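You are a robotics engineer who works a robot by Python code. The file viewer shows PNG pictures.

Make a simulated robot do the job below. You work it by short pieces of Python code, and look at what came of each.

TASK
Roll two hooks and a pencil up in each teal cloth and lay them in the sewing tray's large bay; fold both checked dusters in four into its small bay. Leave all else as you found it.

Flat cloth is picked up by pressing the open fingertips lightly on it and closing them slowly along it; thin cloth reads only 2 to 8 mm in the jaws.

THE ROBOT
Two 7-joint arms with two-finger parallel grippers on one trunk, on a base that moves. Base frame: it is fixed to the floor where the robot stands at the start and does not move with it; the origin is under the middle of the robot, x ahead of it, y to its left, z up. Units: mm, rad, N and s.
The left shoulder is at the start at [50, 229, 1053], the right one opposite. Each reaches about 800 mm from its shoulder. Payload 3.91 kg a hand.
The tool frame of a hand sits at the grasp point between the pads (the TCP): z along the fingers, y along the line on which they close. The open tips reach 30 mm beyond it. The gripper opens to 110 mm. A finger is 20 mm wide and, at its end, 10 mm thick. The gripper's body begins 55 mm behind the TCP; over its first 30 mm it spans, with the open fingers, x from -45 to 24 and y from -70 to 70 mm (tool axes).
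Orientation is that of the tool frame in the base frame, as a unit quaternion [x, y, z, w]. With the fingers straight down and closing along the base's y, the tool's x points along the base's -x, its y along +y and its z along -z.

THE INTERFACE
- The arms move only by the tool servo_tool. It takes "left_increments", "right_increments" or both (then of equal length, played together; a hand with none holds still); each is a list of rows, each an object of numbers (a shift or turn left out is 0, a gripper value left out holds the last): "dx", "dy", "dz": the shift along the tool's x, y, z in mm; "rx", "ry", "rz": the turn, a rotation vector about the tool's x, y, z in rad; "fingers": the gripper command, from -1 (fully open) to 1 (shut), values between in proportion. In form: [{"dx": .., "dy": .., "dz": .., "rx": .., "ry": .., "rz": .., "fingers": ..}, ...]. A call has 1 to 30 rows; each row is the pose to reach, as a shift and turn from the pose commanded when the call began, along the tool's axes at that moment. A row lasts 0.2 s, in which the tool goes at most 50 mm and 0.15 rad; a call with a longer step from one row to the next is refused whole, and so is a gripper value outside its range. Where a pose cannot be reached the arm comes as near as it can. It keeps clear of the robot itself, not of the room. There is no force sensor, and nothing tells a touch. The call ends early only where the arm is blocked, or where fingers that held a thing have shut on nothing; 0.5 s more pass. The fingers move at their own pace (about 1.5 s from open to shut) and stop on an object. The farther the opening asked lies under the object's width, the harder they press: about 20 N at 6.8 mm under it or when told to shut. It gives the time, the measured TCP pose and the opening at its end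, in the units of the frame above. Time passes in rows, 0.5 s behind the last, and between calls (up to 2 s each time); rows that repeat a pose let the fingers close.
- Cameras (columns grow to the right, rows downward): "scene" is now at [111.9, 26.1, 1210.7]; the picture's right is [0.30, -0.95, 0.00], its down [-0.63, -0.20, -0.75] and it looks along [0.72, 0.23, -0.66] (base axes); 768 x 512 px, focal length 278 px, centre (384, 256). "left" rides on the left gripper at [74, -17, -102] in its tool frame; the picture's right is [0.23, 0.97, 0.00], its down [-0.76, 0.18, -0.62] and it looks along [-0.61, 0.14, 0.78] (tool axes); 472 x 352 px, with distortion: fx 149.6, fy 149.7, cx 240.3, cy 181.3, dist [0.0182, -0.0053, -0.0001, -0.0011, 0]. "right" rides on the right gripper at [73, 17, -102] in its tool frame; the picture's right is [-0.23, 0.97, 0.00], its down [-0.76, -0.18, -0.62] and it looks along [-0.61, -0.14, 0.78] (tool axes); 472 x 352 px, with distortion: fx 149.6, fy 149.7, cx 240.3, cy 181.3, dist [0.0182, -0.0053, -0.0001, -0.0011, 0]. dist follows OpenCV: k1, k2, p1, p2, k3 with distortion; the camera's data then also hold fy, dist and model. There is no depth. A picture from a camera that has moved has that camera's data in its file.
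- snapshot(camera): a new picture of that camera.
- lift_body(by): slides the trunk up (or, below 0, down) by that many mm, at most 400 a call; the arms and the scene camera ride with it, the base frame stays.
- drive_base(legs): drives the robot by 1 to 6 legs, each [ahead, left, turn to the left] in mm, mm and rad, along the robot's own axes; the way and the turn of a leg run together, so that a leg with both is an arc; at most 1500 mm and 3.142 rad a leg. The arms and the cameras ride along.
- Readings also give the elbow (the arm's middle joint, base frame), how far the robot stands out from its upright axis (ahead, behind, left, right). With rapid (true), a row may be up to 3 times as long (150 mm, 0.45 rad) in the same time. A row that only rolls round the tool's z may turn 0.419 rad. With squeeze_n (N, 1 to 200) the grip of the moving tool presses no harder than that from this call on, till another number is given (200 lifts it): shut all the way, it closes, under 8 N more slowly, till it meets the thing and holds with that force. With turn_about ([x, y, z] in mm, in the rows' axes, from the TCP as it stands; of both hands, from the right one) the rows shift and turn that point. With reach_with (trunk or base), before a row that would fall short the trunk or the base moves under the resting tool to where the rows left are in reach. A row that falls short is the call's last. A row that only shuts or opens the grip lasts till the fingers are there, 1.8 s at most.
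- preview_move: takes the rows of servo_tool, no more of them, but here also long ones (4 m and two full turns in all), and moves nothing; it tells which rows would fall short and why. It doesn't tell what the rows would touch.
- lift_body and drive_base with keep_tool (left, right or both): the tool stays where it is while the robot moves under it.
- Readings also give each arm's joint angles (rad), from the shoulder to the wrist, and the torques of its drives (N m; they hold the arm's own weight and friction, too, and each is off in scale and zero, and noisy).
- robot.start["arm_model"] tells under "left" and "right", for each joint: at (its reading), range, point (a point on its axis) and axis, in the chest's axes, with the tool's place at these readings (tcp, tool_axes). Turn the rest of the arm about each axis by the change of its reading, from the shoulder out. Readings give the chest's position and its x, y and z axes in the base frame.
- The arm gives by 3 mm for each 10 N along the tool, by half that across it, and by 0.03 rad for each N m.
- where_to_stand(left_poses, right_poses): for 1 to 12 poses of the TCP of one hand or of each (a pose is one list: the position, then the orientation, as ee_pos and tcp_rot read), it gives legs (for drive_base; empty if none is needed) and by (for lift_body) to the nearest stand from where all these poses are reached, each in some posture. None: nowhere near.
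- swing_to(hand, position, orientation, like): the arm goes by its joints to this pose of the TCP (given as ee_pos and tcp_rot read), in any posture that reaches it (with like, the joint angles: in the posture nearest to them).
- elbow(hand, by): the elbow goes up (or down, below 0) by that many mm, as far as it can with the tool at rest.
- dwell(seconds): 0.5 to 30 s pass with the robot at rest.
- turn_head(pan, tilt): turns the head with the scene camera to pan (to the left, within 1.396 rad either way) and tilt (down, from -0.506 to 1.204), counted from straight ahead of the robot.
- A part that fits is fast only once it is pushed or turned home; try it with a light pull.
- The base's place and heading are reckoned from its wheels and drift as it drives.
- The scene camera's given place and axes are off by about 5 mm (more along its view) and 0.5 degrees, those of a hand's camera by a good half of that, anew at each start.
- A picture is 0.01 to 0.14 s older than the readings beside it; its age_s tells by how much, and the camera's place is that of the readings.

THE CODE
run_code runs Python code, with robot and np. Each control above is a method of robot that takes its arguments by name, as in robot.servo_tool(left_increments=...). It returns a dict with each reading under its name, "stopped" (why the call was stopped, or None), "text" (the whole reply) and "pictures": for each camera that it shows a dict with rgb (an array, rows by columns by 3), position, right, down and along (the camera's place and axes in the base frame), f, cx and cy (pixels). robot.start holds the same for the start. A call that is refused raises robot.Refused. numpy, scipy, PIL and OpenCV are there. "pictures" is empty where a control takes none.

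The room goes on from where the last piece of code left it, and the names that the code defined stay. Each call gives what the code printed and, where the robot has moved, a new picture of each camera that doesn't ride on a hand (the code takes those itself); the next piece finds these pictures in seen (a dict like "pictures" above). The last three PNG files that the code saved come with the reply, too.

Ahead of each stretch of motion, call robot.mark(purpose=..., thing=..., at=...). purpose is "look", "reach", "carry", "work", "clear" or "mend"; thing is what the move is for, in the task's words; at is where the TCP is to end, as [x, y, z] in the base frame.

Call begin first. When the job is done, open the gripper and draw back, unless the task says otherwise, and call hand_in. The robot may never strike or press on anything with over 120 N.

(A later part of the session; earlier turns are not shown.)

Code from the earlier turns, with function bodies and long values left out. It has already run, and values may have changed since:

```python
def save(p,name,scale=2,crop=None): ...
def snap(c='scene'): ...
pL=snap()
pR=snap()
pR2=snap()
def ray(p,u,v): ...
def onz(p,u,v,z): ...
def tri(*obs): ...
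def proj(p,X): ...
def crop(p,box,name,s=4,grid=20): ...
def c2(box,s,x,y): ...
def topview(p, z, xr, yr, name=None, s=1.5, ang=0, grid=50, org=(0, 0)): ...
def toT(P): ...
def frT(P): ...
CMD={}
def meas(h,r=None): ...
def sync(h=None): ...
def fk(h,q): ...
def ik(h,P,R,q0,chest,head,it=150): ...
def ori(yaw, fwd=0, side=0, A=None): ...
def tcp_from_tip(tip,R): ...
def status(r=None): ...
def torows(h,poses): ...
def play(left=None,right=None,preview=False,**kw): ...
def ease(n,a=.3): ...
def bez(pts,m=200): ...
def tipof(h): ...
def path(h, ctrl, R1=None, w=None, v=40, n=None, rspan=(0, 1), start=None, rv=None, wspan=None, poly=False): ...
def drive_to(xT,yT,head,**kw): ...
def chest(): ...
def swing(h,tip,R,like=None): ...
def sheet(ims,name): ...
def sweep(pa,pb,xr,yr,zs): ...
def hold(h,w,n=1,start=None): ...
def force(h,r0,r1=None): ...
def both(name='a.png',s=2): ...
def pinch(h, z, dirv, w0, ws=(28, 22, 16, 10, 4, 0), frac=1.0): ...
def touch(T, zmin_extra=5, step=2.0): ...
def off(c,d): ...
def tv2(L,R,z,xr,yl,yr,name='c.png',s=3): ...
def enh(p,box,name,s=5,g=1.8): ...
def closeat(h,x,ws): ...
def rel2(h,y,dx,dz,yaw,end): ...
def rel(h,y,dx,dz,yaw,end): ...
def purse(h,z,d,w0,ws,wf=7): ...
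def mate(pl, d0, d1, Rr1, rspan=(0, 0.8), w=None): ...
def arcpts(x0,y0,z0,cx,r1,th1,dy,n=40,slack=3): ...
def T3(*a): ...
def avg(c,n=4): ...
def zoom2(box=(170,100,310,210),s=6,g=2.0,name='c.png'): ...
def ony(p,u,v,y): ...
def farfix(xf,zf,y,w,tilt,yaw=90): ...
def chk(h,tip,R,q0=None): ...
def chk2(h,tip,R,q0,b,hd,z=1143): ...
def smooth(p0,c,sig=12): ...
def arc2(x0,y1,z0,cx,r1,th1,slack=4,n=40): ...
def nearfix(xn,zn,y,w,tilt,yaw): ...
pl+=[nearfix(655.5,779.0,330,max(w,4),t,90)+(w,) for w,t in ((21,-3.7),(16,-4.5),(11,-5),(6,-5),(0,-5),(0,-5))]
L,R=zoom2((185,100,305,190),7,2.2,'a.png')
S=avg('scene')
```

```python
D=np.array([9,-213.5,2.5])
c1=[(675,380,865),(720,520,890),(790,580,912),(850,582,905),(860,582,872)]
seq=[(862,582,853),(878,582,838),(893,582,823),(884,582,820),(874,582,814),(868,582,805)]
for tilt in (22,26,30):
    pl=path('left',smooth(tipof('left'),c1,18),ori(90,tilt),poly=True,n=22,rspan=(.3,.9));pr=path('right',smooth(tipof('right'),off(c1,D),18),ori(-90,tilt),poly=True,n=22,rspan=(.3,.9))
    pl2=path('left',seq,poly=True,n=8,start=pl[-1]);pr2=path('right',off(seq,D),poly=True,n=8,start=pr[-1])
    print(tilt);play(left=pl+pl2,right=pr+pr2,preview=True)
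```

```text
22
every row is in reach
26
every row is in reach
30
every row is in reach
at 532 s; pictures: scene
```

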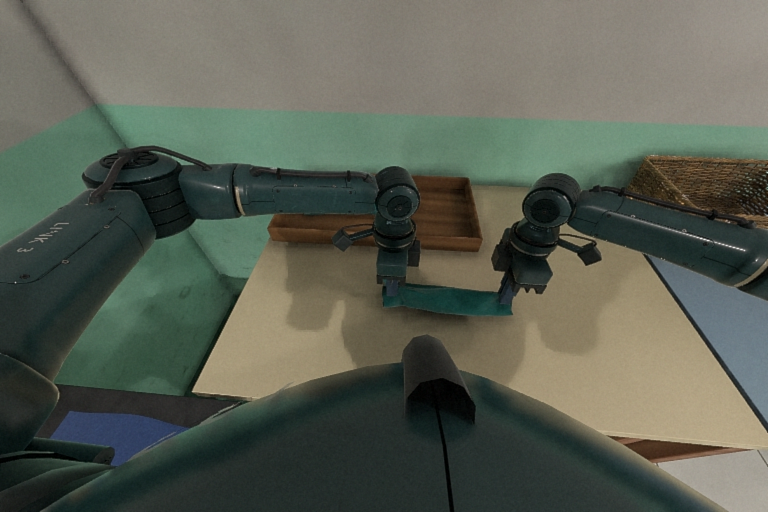

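```python
D=np.array([9,-211.5,2.5]);tilt=26
pl=path('left',smooth(tipof('left'),c1,18),ori(90,tilt),poly=True,n=22,rspan=(.3,.9));pr=path('right',smooth(tipof('right'),off(c1,D),18),ori(-90,tilt),poly=True,n=22,rspan=(.3,.9))
r=play(left=pl,right=pr);status()
L,R=zoom2((170,90,310,200),6,2.2,'a.png')
S=avg('scene');enh(S,(270,165,430,265),'s.png',9,2.0)
```

```text
left tipT [860.  581.8 871.9] w 2.5 err [ 0.  -0.2 -0.1] 0.002 q [ 1.46  0.84 -1.64  1.51  1.19 -1.08 -0.79] tq [19.57, 0.98, 6.3, 0.52, -0.29, 0.41, 0.04]
right tipT [869.4 370.6 875.3] w 3.5 err [ 0.4 -0.1  0.8] 0.005 q [ 1.41 -0.1  -1.55  0.93  1.02 -1.28 -0.48] tq [16.18, -1.45, 5.07, 0.92, -0.53, 0.55, 0.13]
t 536.7 stopped None base [189.9, 344.9, 0.166] chest [192.2, 343.9, 1142.7] out [630.0, 300.0, 510.0, 300.0]
at 538 s; pictures: scene, a.png, s.png
```

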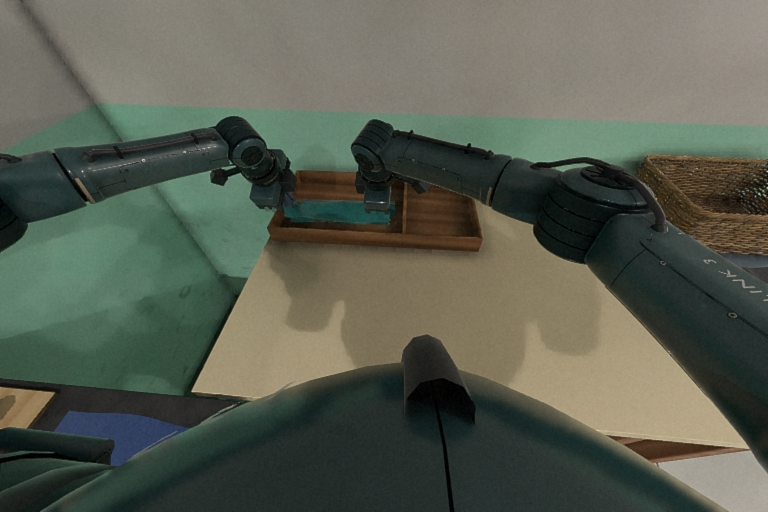

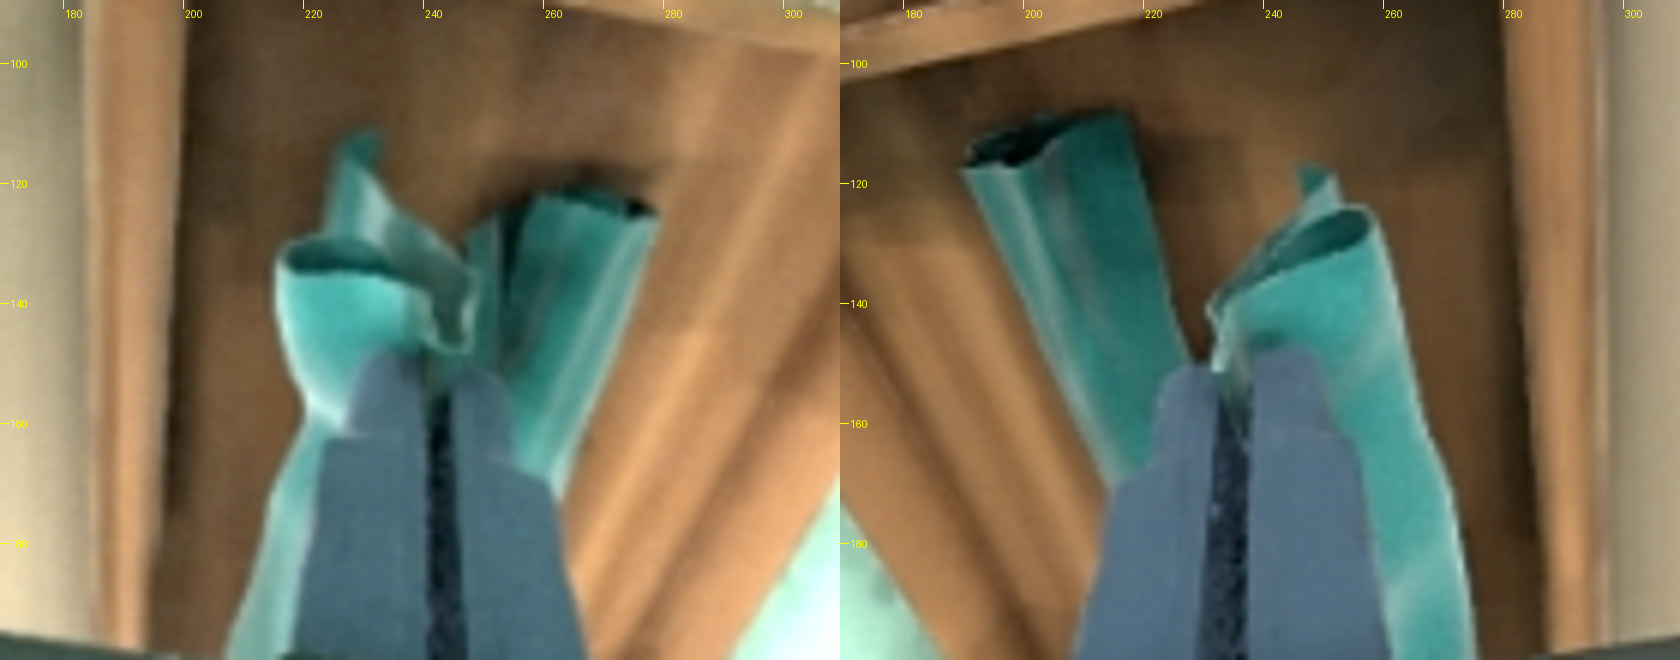

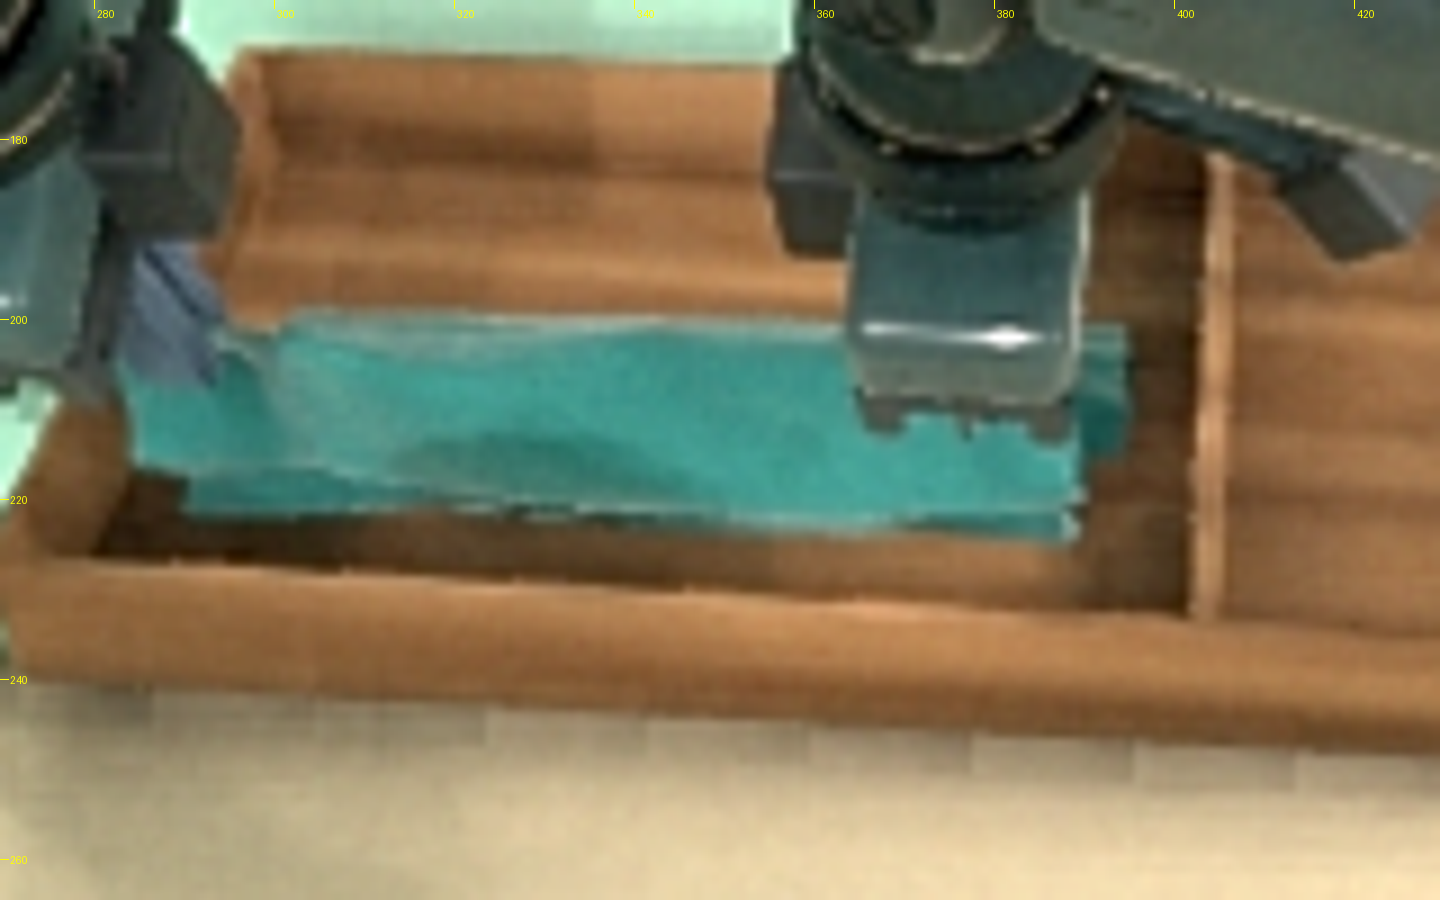

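```python
for nm,a in dict(tailL=((S,290.5,221.5),(L,232,111.5)),tailR=((S,389,223.5),(R,246.5,117)),pocL=((S,284.5,216),(L,217,131.5)),pocR=((S,390,219),(R,257,124))).items():
    x,e=tri(*a);print(nm,toT(x).round(1),e)
tv2(L,R,793,(800,1000),(500,660),(300,460),'c.png',4)
```

```text
tailL [876.3 605.  804.9] [1.6, 1.6]
tailR [882.9 349.1 815.9] [1.1, 1.1]
pocL [842.5 597.5 851.6] [2.8, 2.8]
pocR [853.1 344.3 856.5] [0.2, 0.2]
at 538 s; pictures: c.png
```

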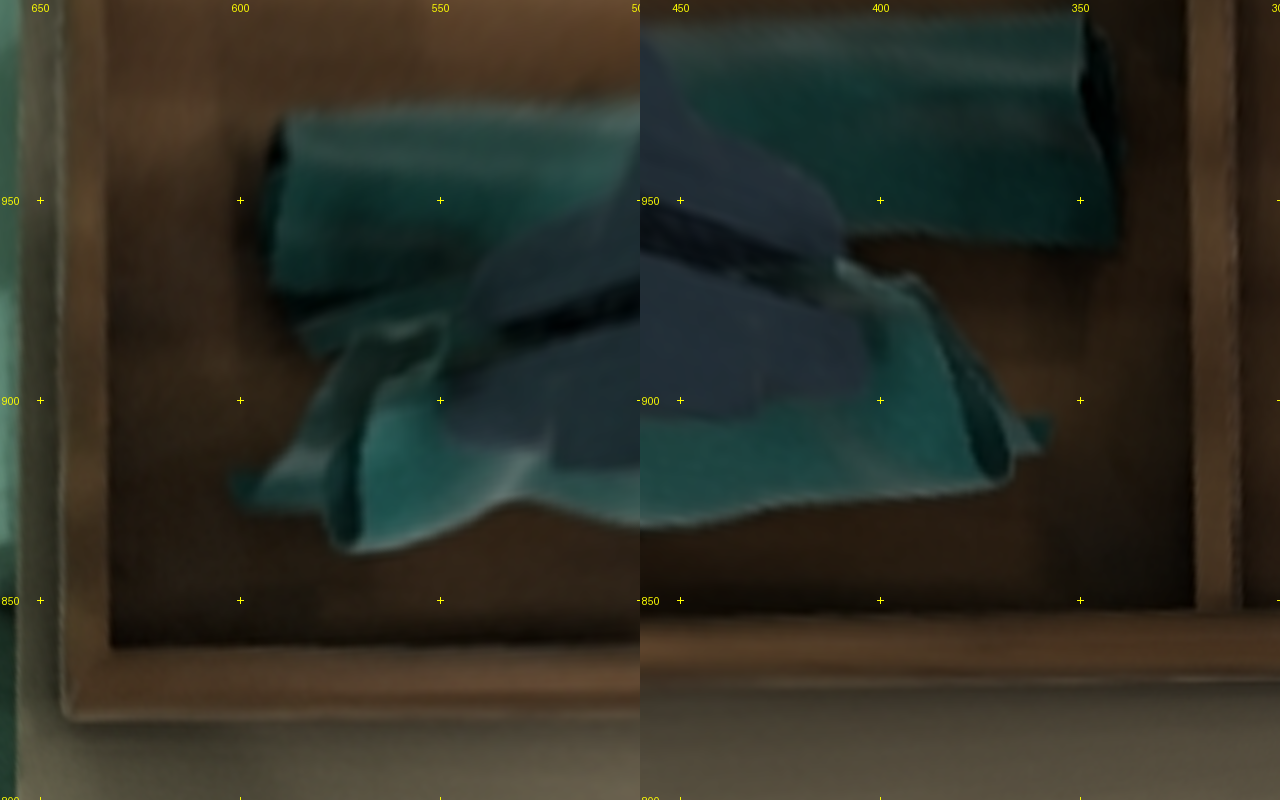

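```python
seq=[(853,582,864),(854,582,854),(872,582,846),(888,582,833),(897,582,822)]
pl=path('left',smooth(tipof('left'),seq,4),poly=True,n=8);pr=path('right',smooth(tipof('right'),[(862,370.5,866),(863,370.5,851),(881,370.5,844),(897,370.5,833),(906,370.5,824)],4),poly=True,n=8)
r=play(left=pl,right=pr);status()
L,R=zoom2((170,90,310,200),6,2.2,'a.png');tv2(L,R,795,(800,1000),(500,660),(300,460),'c.png',4)
S=avg('scene');enh(S,(270,165,430,265),'s.png',9,2.0)
```

```text
left tipT [897.5 581.4 821.9] w 2.5 err [ 0.5 -0.6 -0.1] 0.002 q [ 1.37  0.71 -1.64  1.25  1.2  -0.96 -0.89] tq [20.78, 1.57, 5.66, 0.96, -0.26, 0.41, 0.15]
right tipT [906.  370.7 823.4] w 3.5 err [ 0.1  0.1 -0.6] 0.005 q [ 1.33 -0.29 -1.55  0.45  1.05 -1.09 -0.71] tq [17.15, -2.73, 2.4, 0.86, -0.55, 0.64, -0.01]
t 539.8 stopped None base [189.9, 344.9, 0.166] chest [192.2, 344.0, 1143.9] out [670.0, 300.0, 480.0, 300.0]
at 540 s; pictures: scene, a.png, c.png, s.png
```

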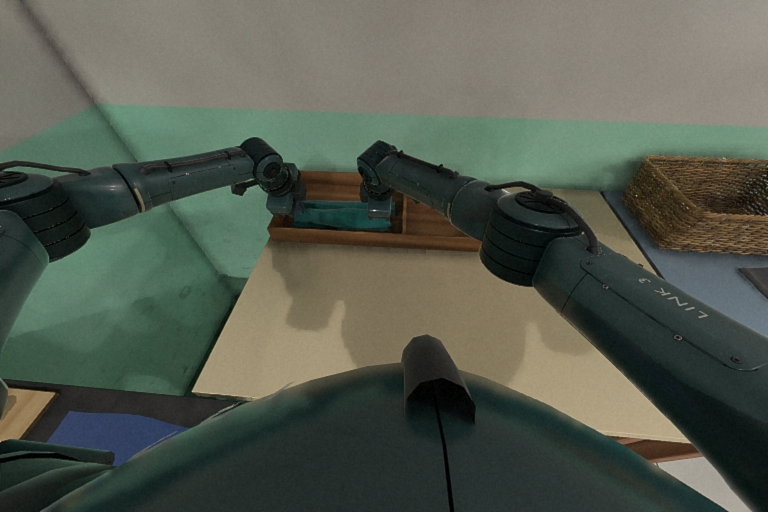

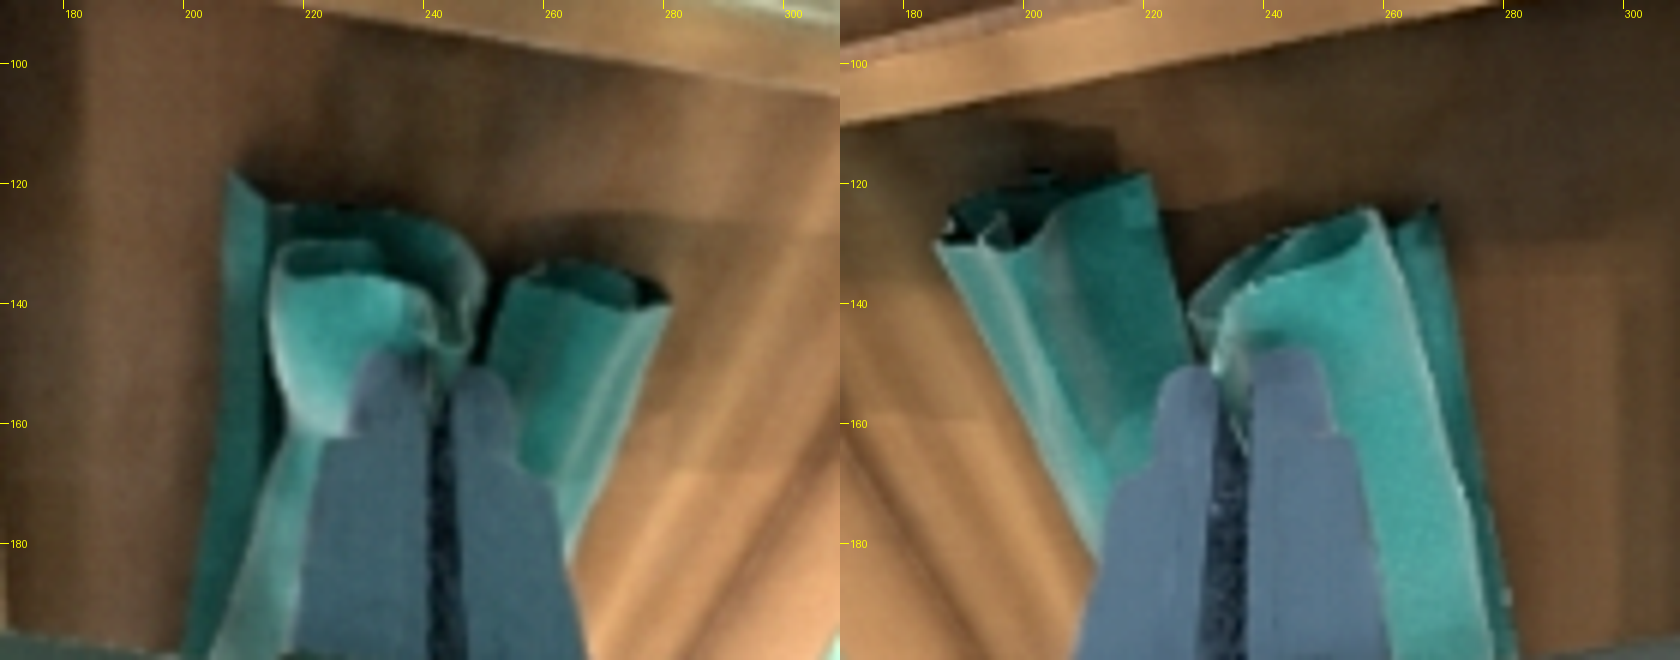

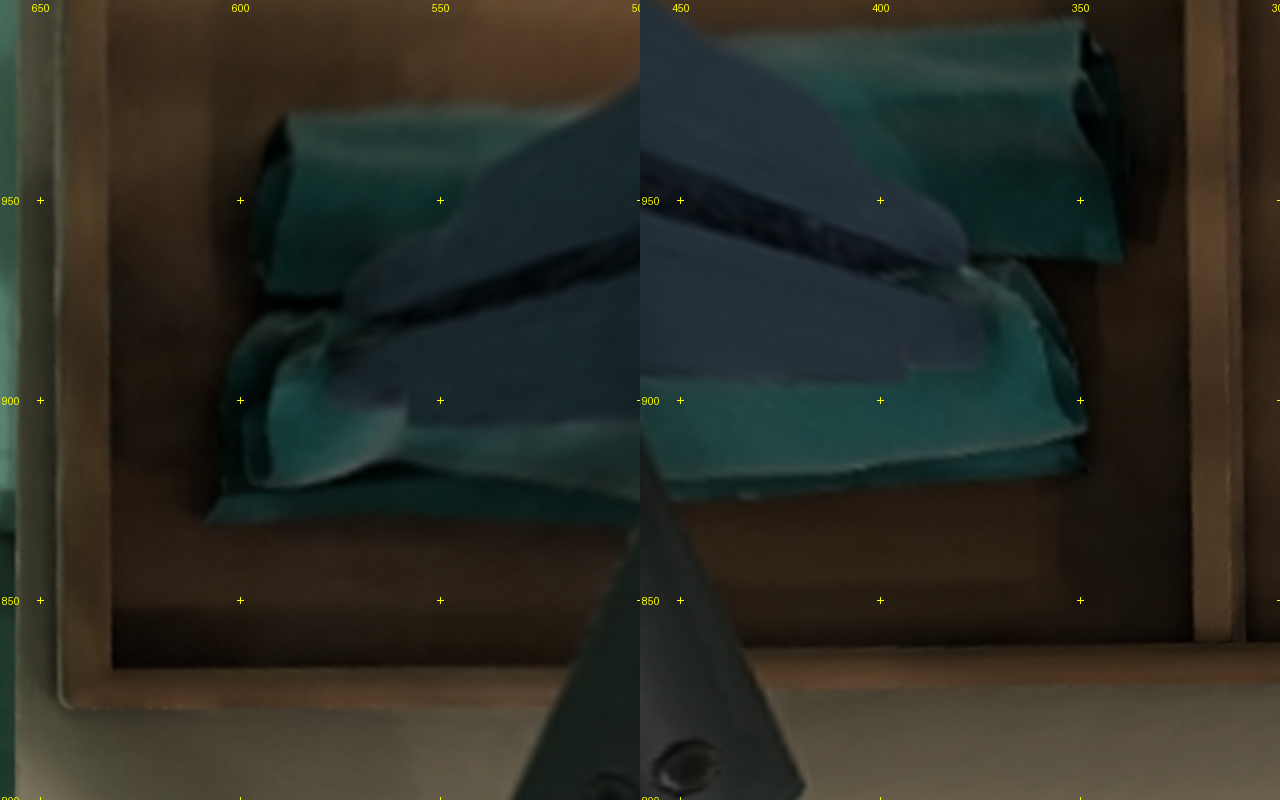

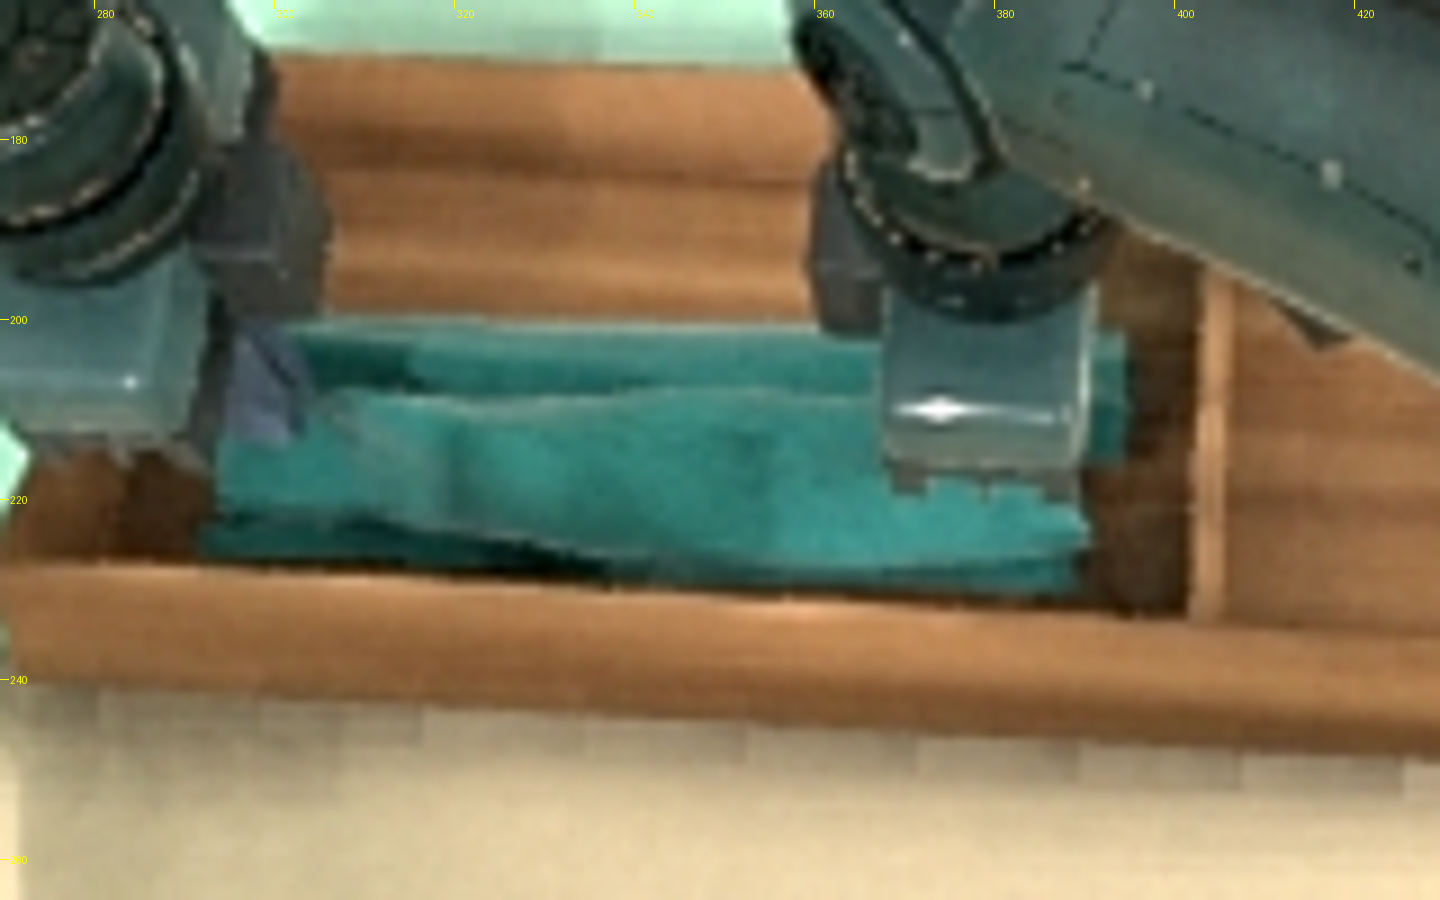

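```python
seq=[(885,582,821),(873,582,815),(866,582,805)]
pl=path('left',smooth(tipof('left'),seq,3),poly=True,n=6);pr=path('right',smooth(tipof('right'),off(seq,[10,-211.5,2.5]),3),poly=True,n=6)
r=play(left=pl,right=pr);status()
L,R=zoom2((170,90,310,200),6,2.2,'a.png');tv2(L,R,798,(800,1000),(500,660),(300,460),'c.png',4)
S=avg('scene');enh(S,(270,165,430,265),'s.png',9,2.0)
```

```text
left tipT [866.3 582.5 804.6] w 2.5 err [ 0.2  0.4 -0.4] 0.002 q [ 1.33  0.78 -1.65  1.4   1.12 -0.95 -0.79] tq [18.87, 1.29, 5.92, 0.46, -0.22, 0.36, 0.02]
right tipT [875.9 370.3 807.1] w 3.5 err [-0.1 -0.3 -0.4] 0.003 q [ 1.3  -0.16 -1.6   0.76  0.97 -1.14 -0.51] tq [16.28, -2.78, 4.35, 0.4, -0.34, 0.51, 0.01]
t 541.5 stopped None base [189.9, 344.9, 0.166] chest [192.2, 344.1, 1143.9] out [640.0, 300.0, 500.0, 300.0]
at 542 s; pictures: scene, a.png, c.png, s.png
```

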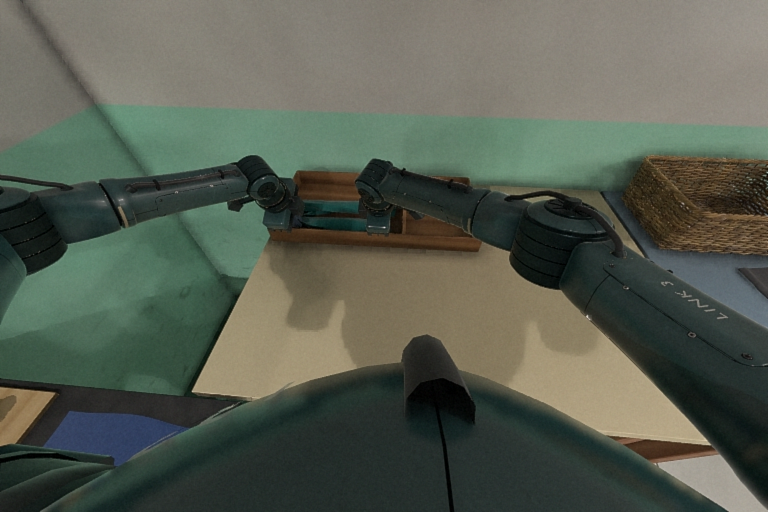

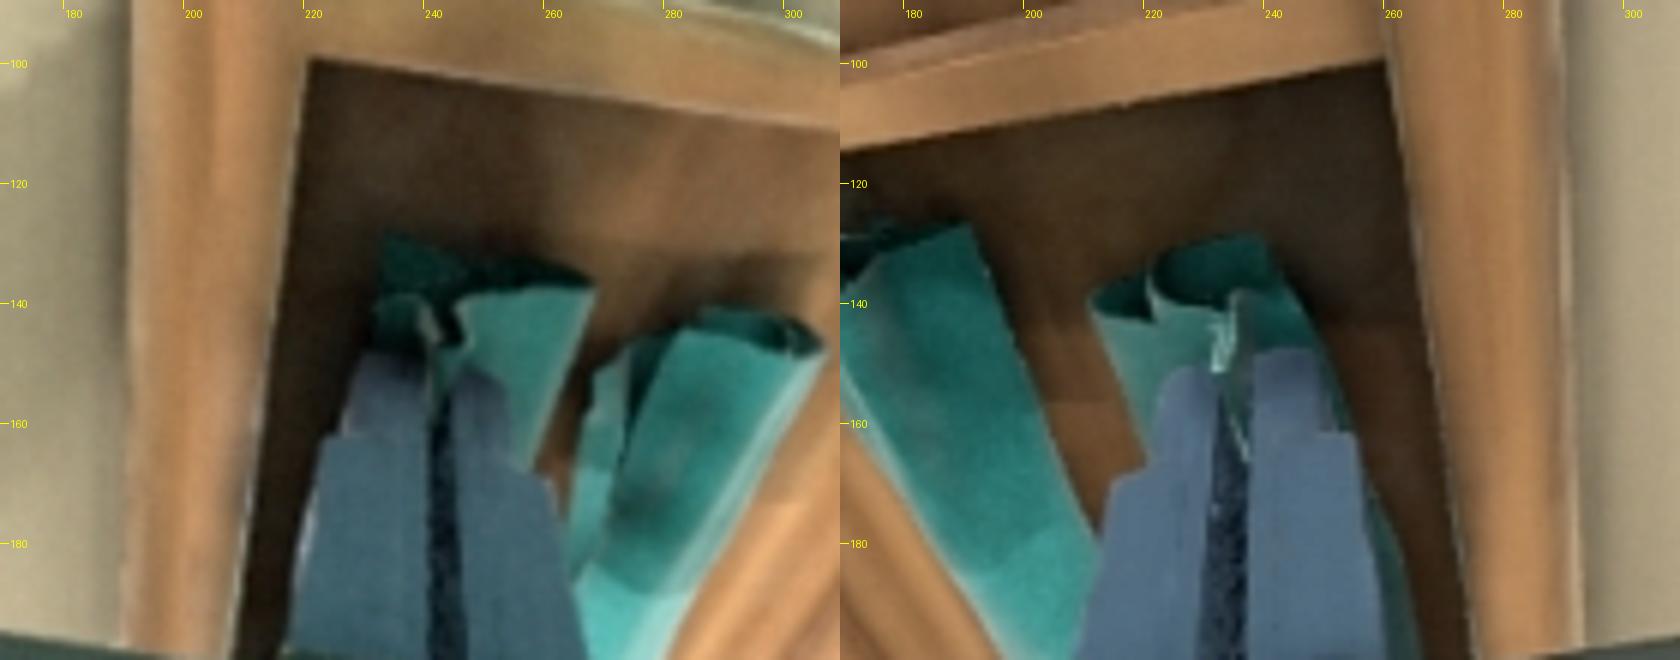

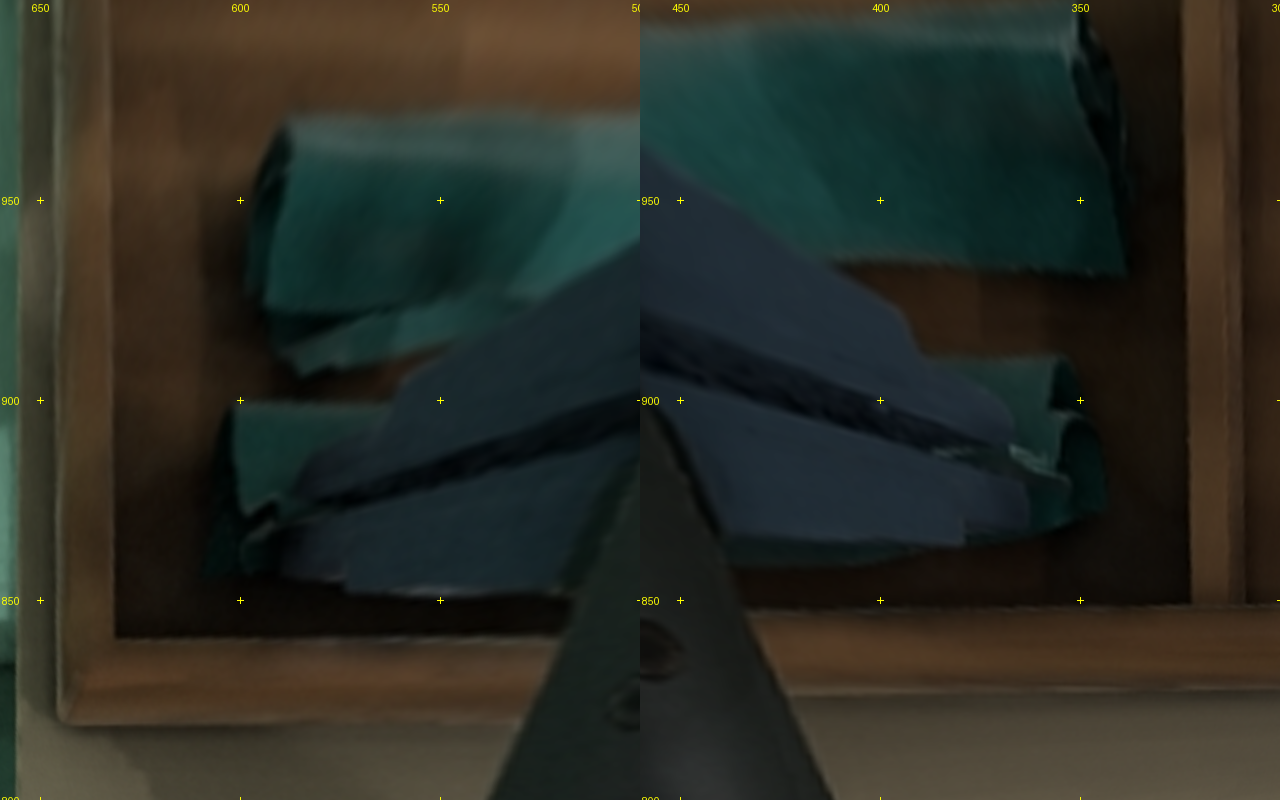

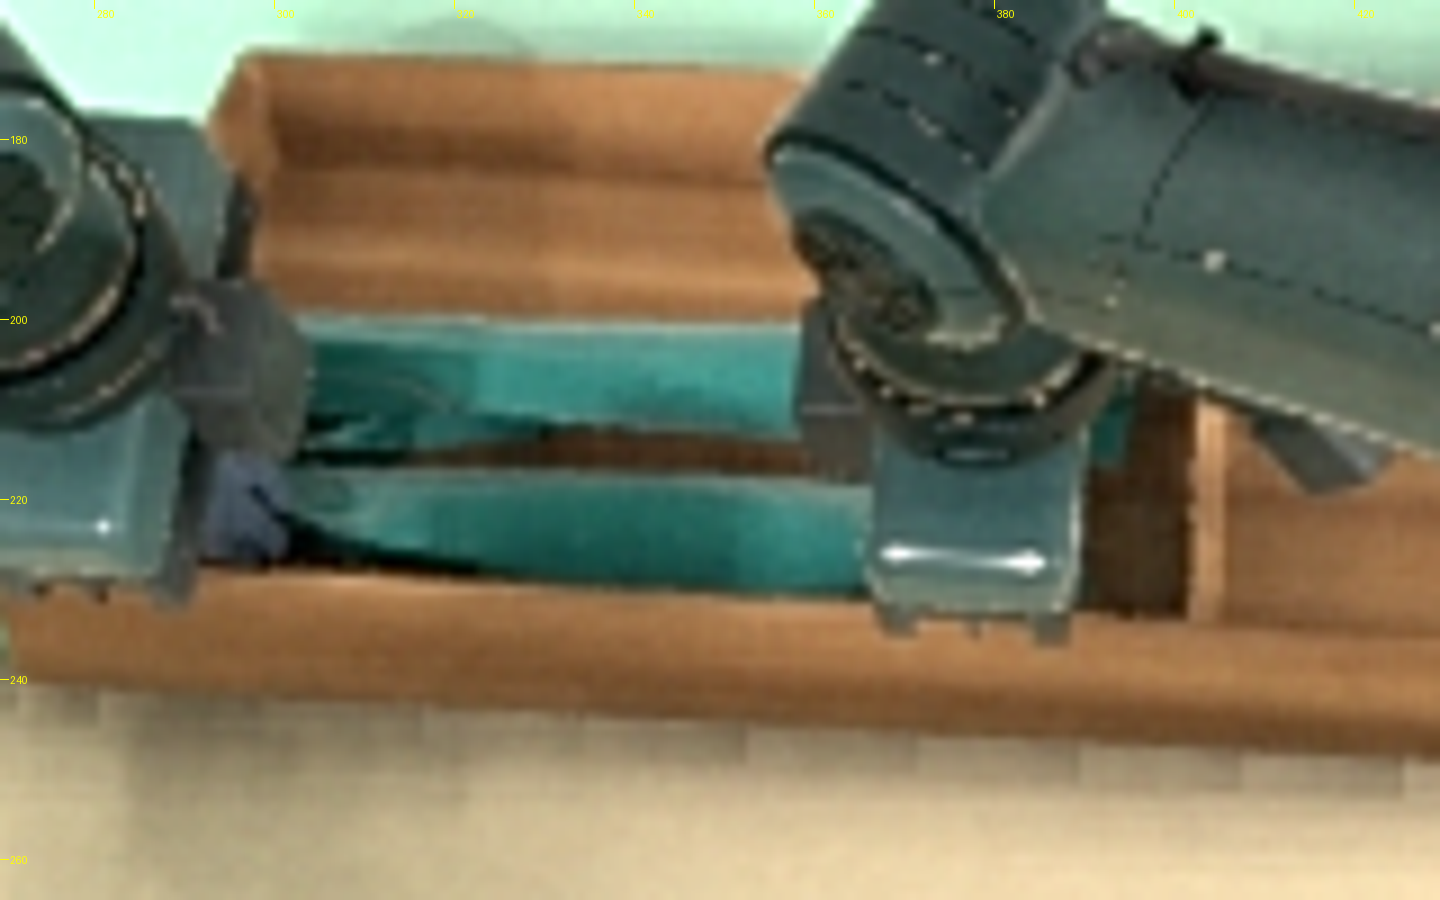

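```python
status()
L,R=both('b.png')
save(snap('scene'),'s.png',1.5)
```

```text
left tipT [866.3 582.5 804.6] w 2.5 err [ 0.2  0.4 -0.4] 0.002 q [ 1.33  0.78 -1.65  1.4   1.12 -0.95 -0.79] tq [18.87, 1.29, 5.92, 0.46, -0.22, 0.36, 0.02]
right tipT [875.9 370.3 807.1] w 3.5 err [-0.1 -0.3 -0.4] 0.003 q [ 1.3  -0.16 -1.6   0.76  0.97 -1.14 -0.51] tq [16.28, -2.78, 4.35, 0.4, -0.34, 0.51, 0.01]
t 541.5 stopped None base [189.9, 344.9, 0.166] chest [192.2, 344.1, 1143.9] out [640.0, 300.0, 500.0, 300.0]
at 542 s; pictures: b.png, s.png
```

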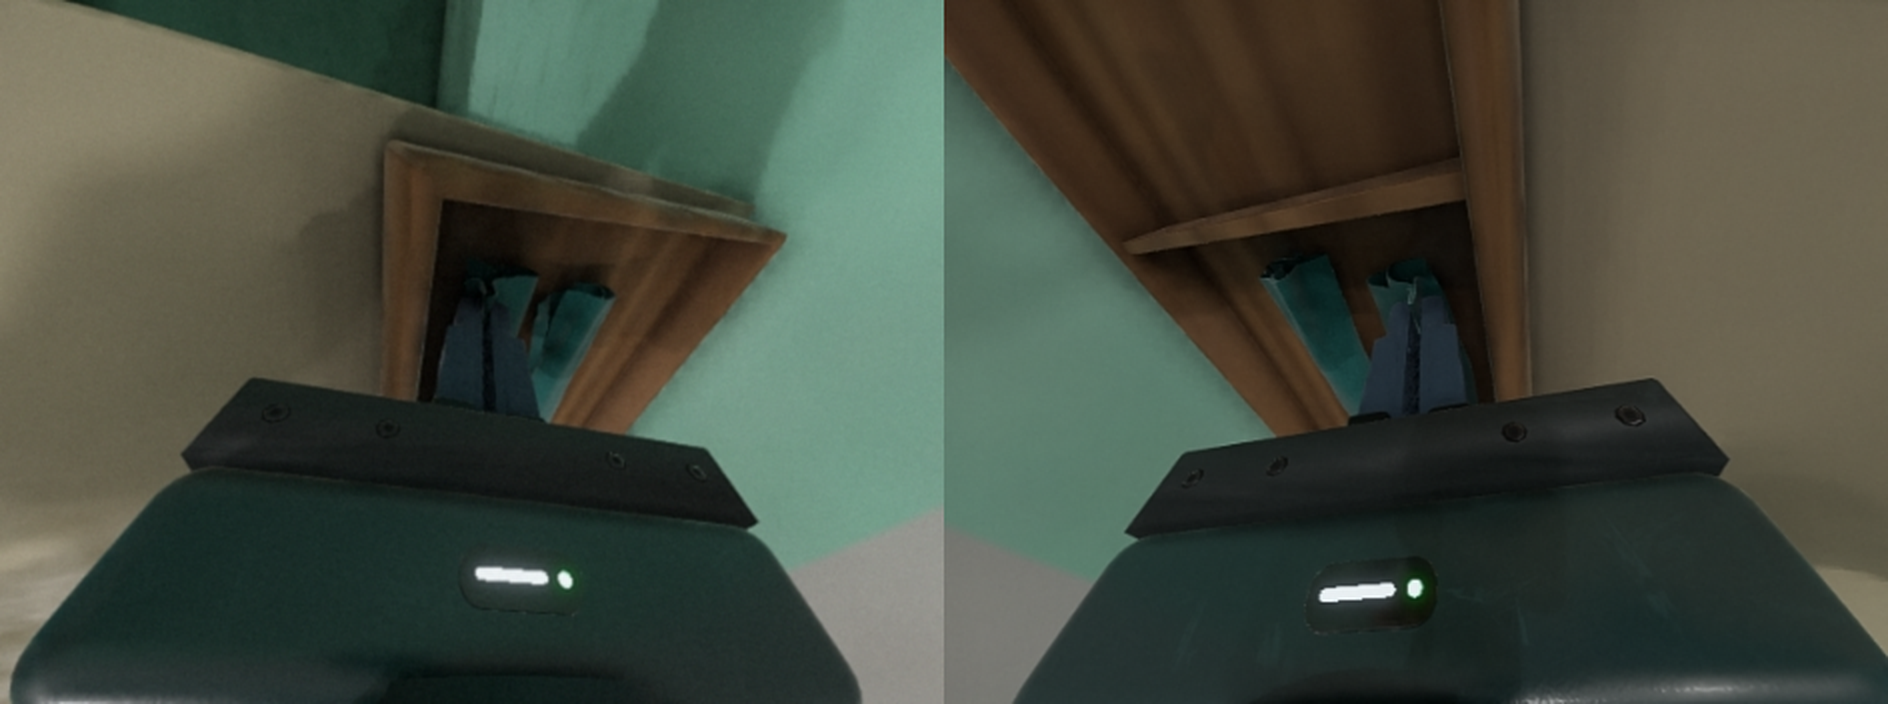

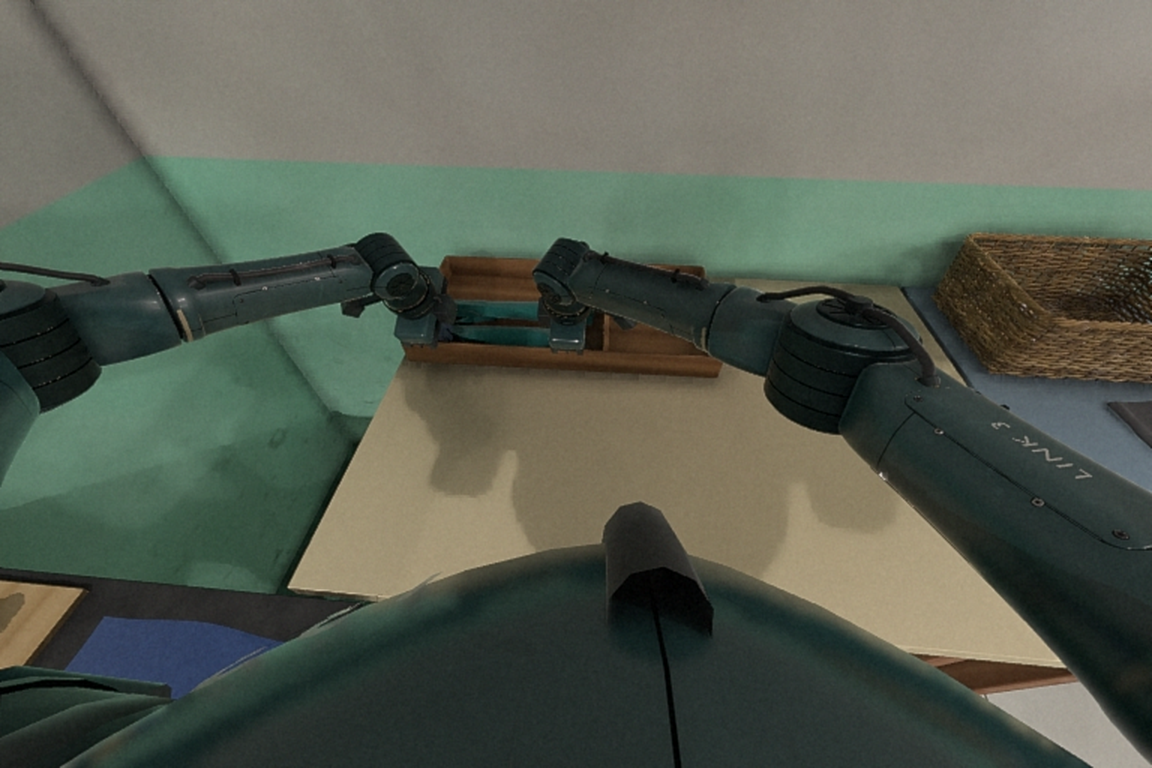

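```python
robot.mark(purpose='clear',thing='second teal roll in the large bay',at=frT([840,582,905]).round().tolist())
a=np.radians(26);cd=np.array([np.cos(a),0,np.sin(a)])
P={}
for h,yaw in (('left',90),('right',-90)):
    t0=tipof(h);R=CMD[h][1];w0=3
    rows=[]
    for w in (10,16,16):
        t=t0+cd*(w-w0)/2*0.7
        rows.append((tcp_from_tip(frT(t),R),R,w))
    rows+=path(h,[t+np.array([-8,0,25]),t+np.array([-14,0,55])],start=rows[-1],n=6)
    P[h]=rows
r=play(left=P['left'],right=P['right'])
status()
L,R=both('b.png')
```

```text
left tipT [855.8 582.  861.7] w 15.5 err [-0.3 -0.1 -0.3] 0.002 q [ 1.44  0.85 -1.64  1.52  1.17 -1.06 -0.78] tq [19.46, 0.64, 6.82, 0.59, -0.23, 0.3, 0.09]
right tipT [866.  370.4 864.3] w 15.5 err [-0.  -0.2 -0.2] 0.003 q [ 1.4  -0.09 -1.58  0.94  1.02 -1.26 -0.45] tq [16.73, -1.75, 5.13, 0.6, -0.39, 0.44, -0.07]
t 543.9 stopped None base [189.9, 344.9, 0.166] chest [192.2, 344.0, 1143.9] out [630.0, 300.0, 510.0, 300.0]
at 544 s; pictures: scene, b.png
```

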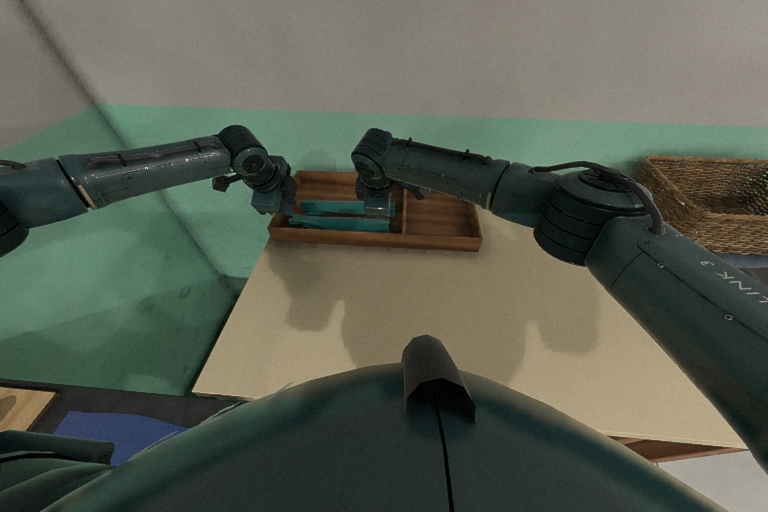

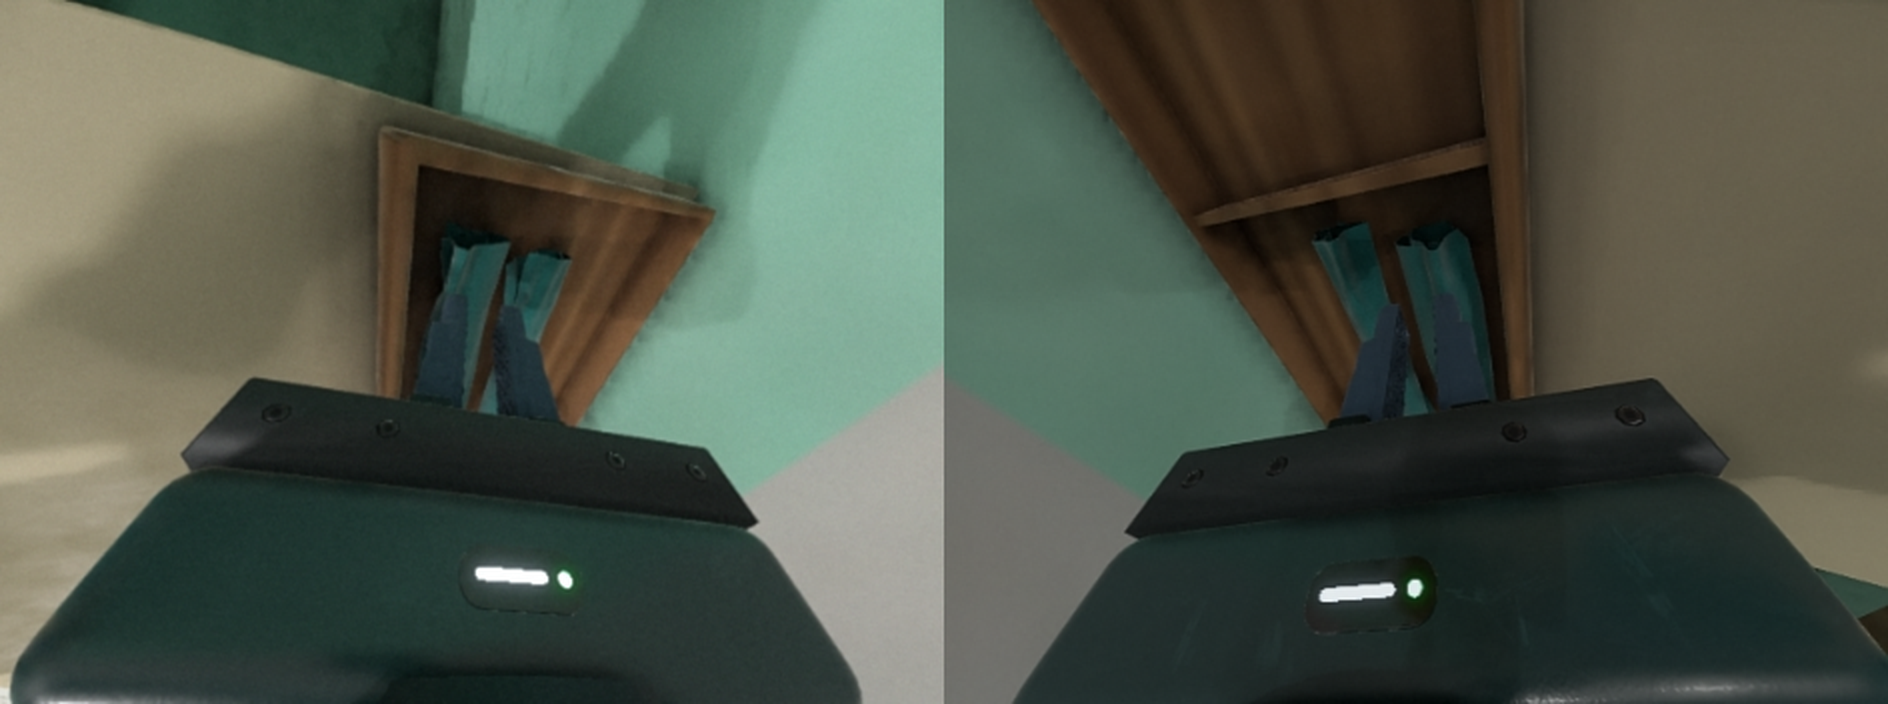

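```python
status()
L=avg('left',4);R=avg('right',4);S=avg('scene',4)
enh(L,(190,95,310,215),'zl.png',7,2.0)
enh(R,(165,95,285,215),'zr.png',7,2.0)
enh(S,(260,160,490,260),'zs.png',6,1.5)
```

```text
left tipT [855.8 582.  861.7] w 15.5 err [-0.3 -0.1 -0.3] 0.002 q [ 1.44  0.85 -1.64  1.52  1.17 -1.06 -0.78] tq [19.46, 0.64, 6.82, 0.59, -0.23, 0.3, 0.09]
right tipT [866.  370.4 864.3] w 15.5 err [-0.  -0.2 -0.2] 0.003 q [ 1.4  -0.09 -1.58  0.94  1.02 -1.26 -0.45] tq [16.73, -1.75, 5.13, 0.6, -0.39, 0.44, -0.07]
t 543.9 stopped None base [189.9, 344.9, 0.166] chest [192.2, 344.0, 1143.9] out [630.0, 300.0, 510.0, 300.0]
at 544 s; pictures: zl.png, zr.png, zs.png
```

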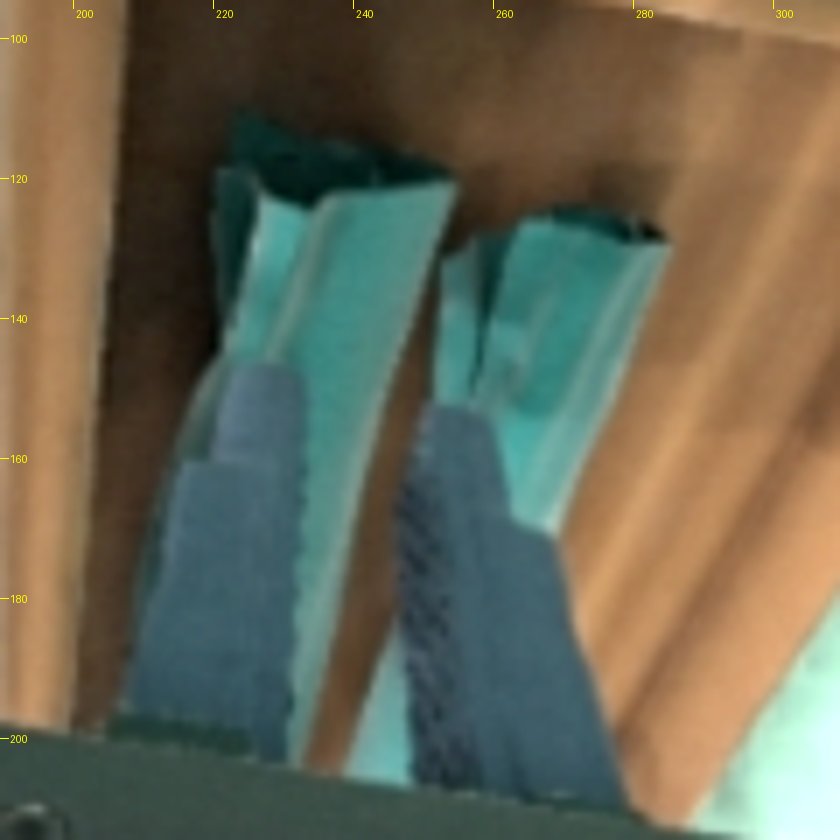

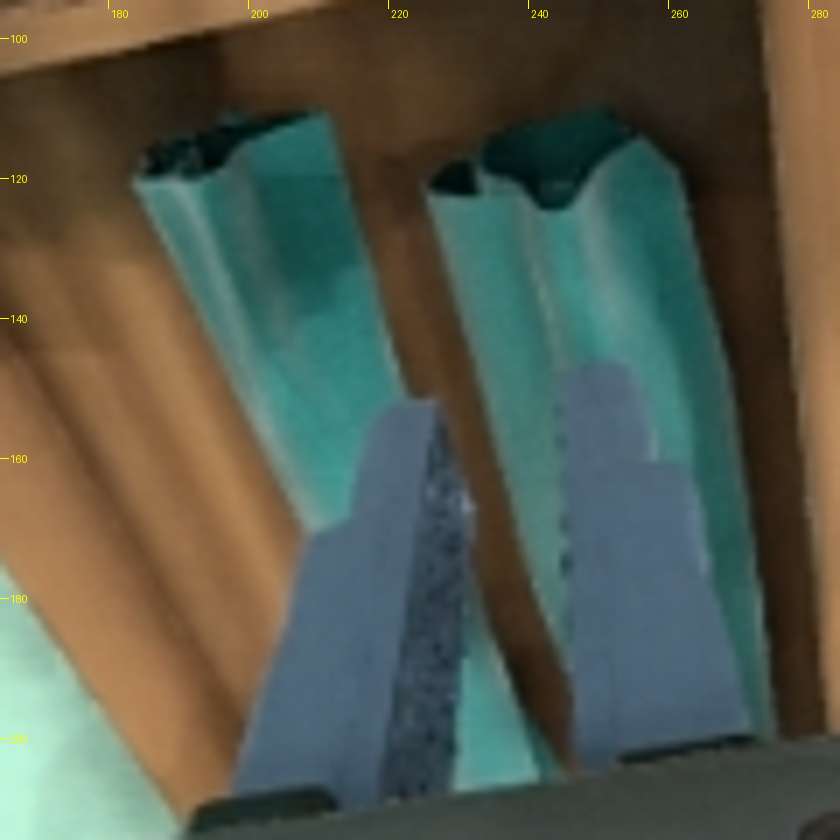

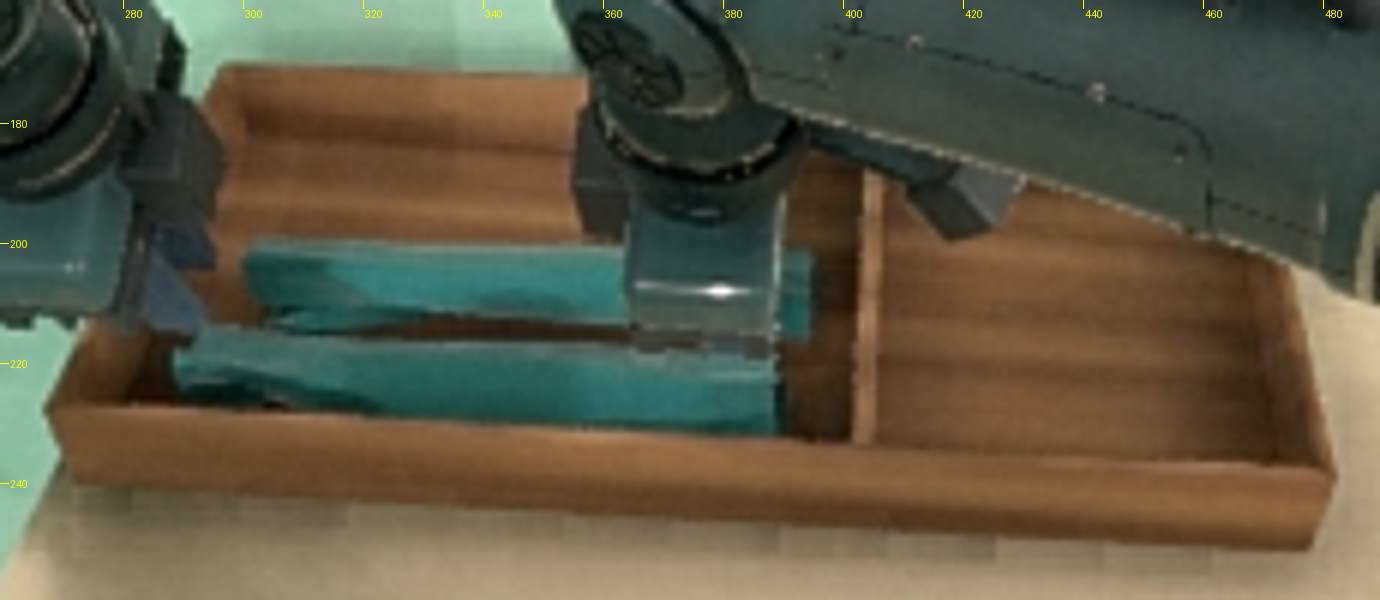

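```python
import os
save(pR2,'a.png',1.6);save(pL,'c.png',1.3);save(pR,'t.png',1.3)
```

```text
at 544 s; pictures: a.png, c.png, t.png
```

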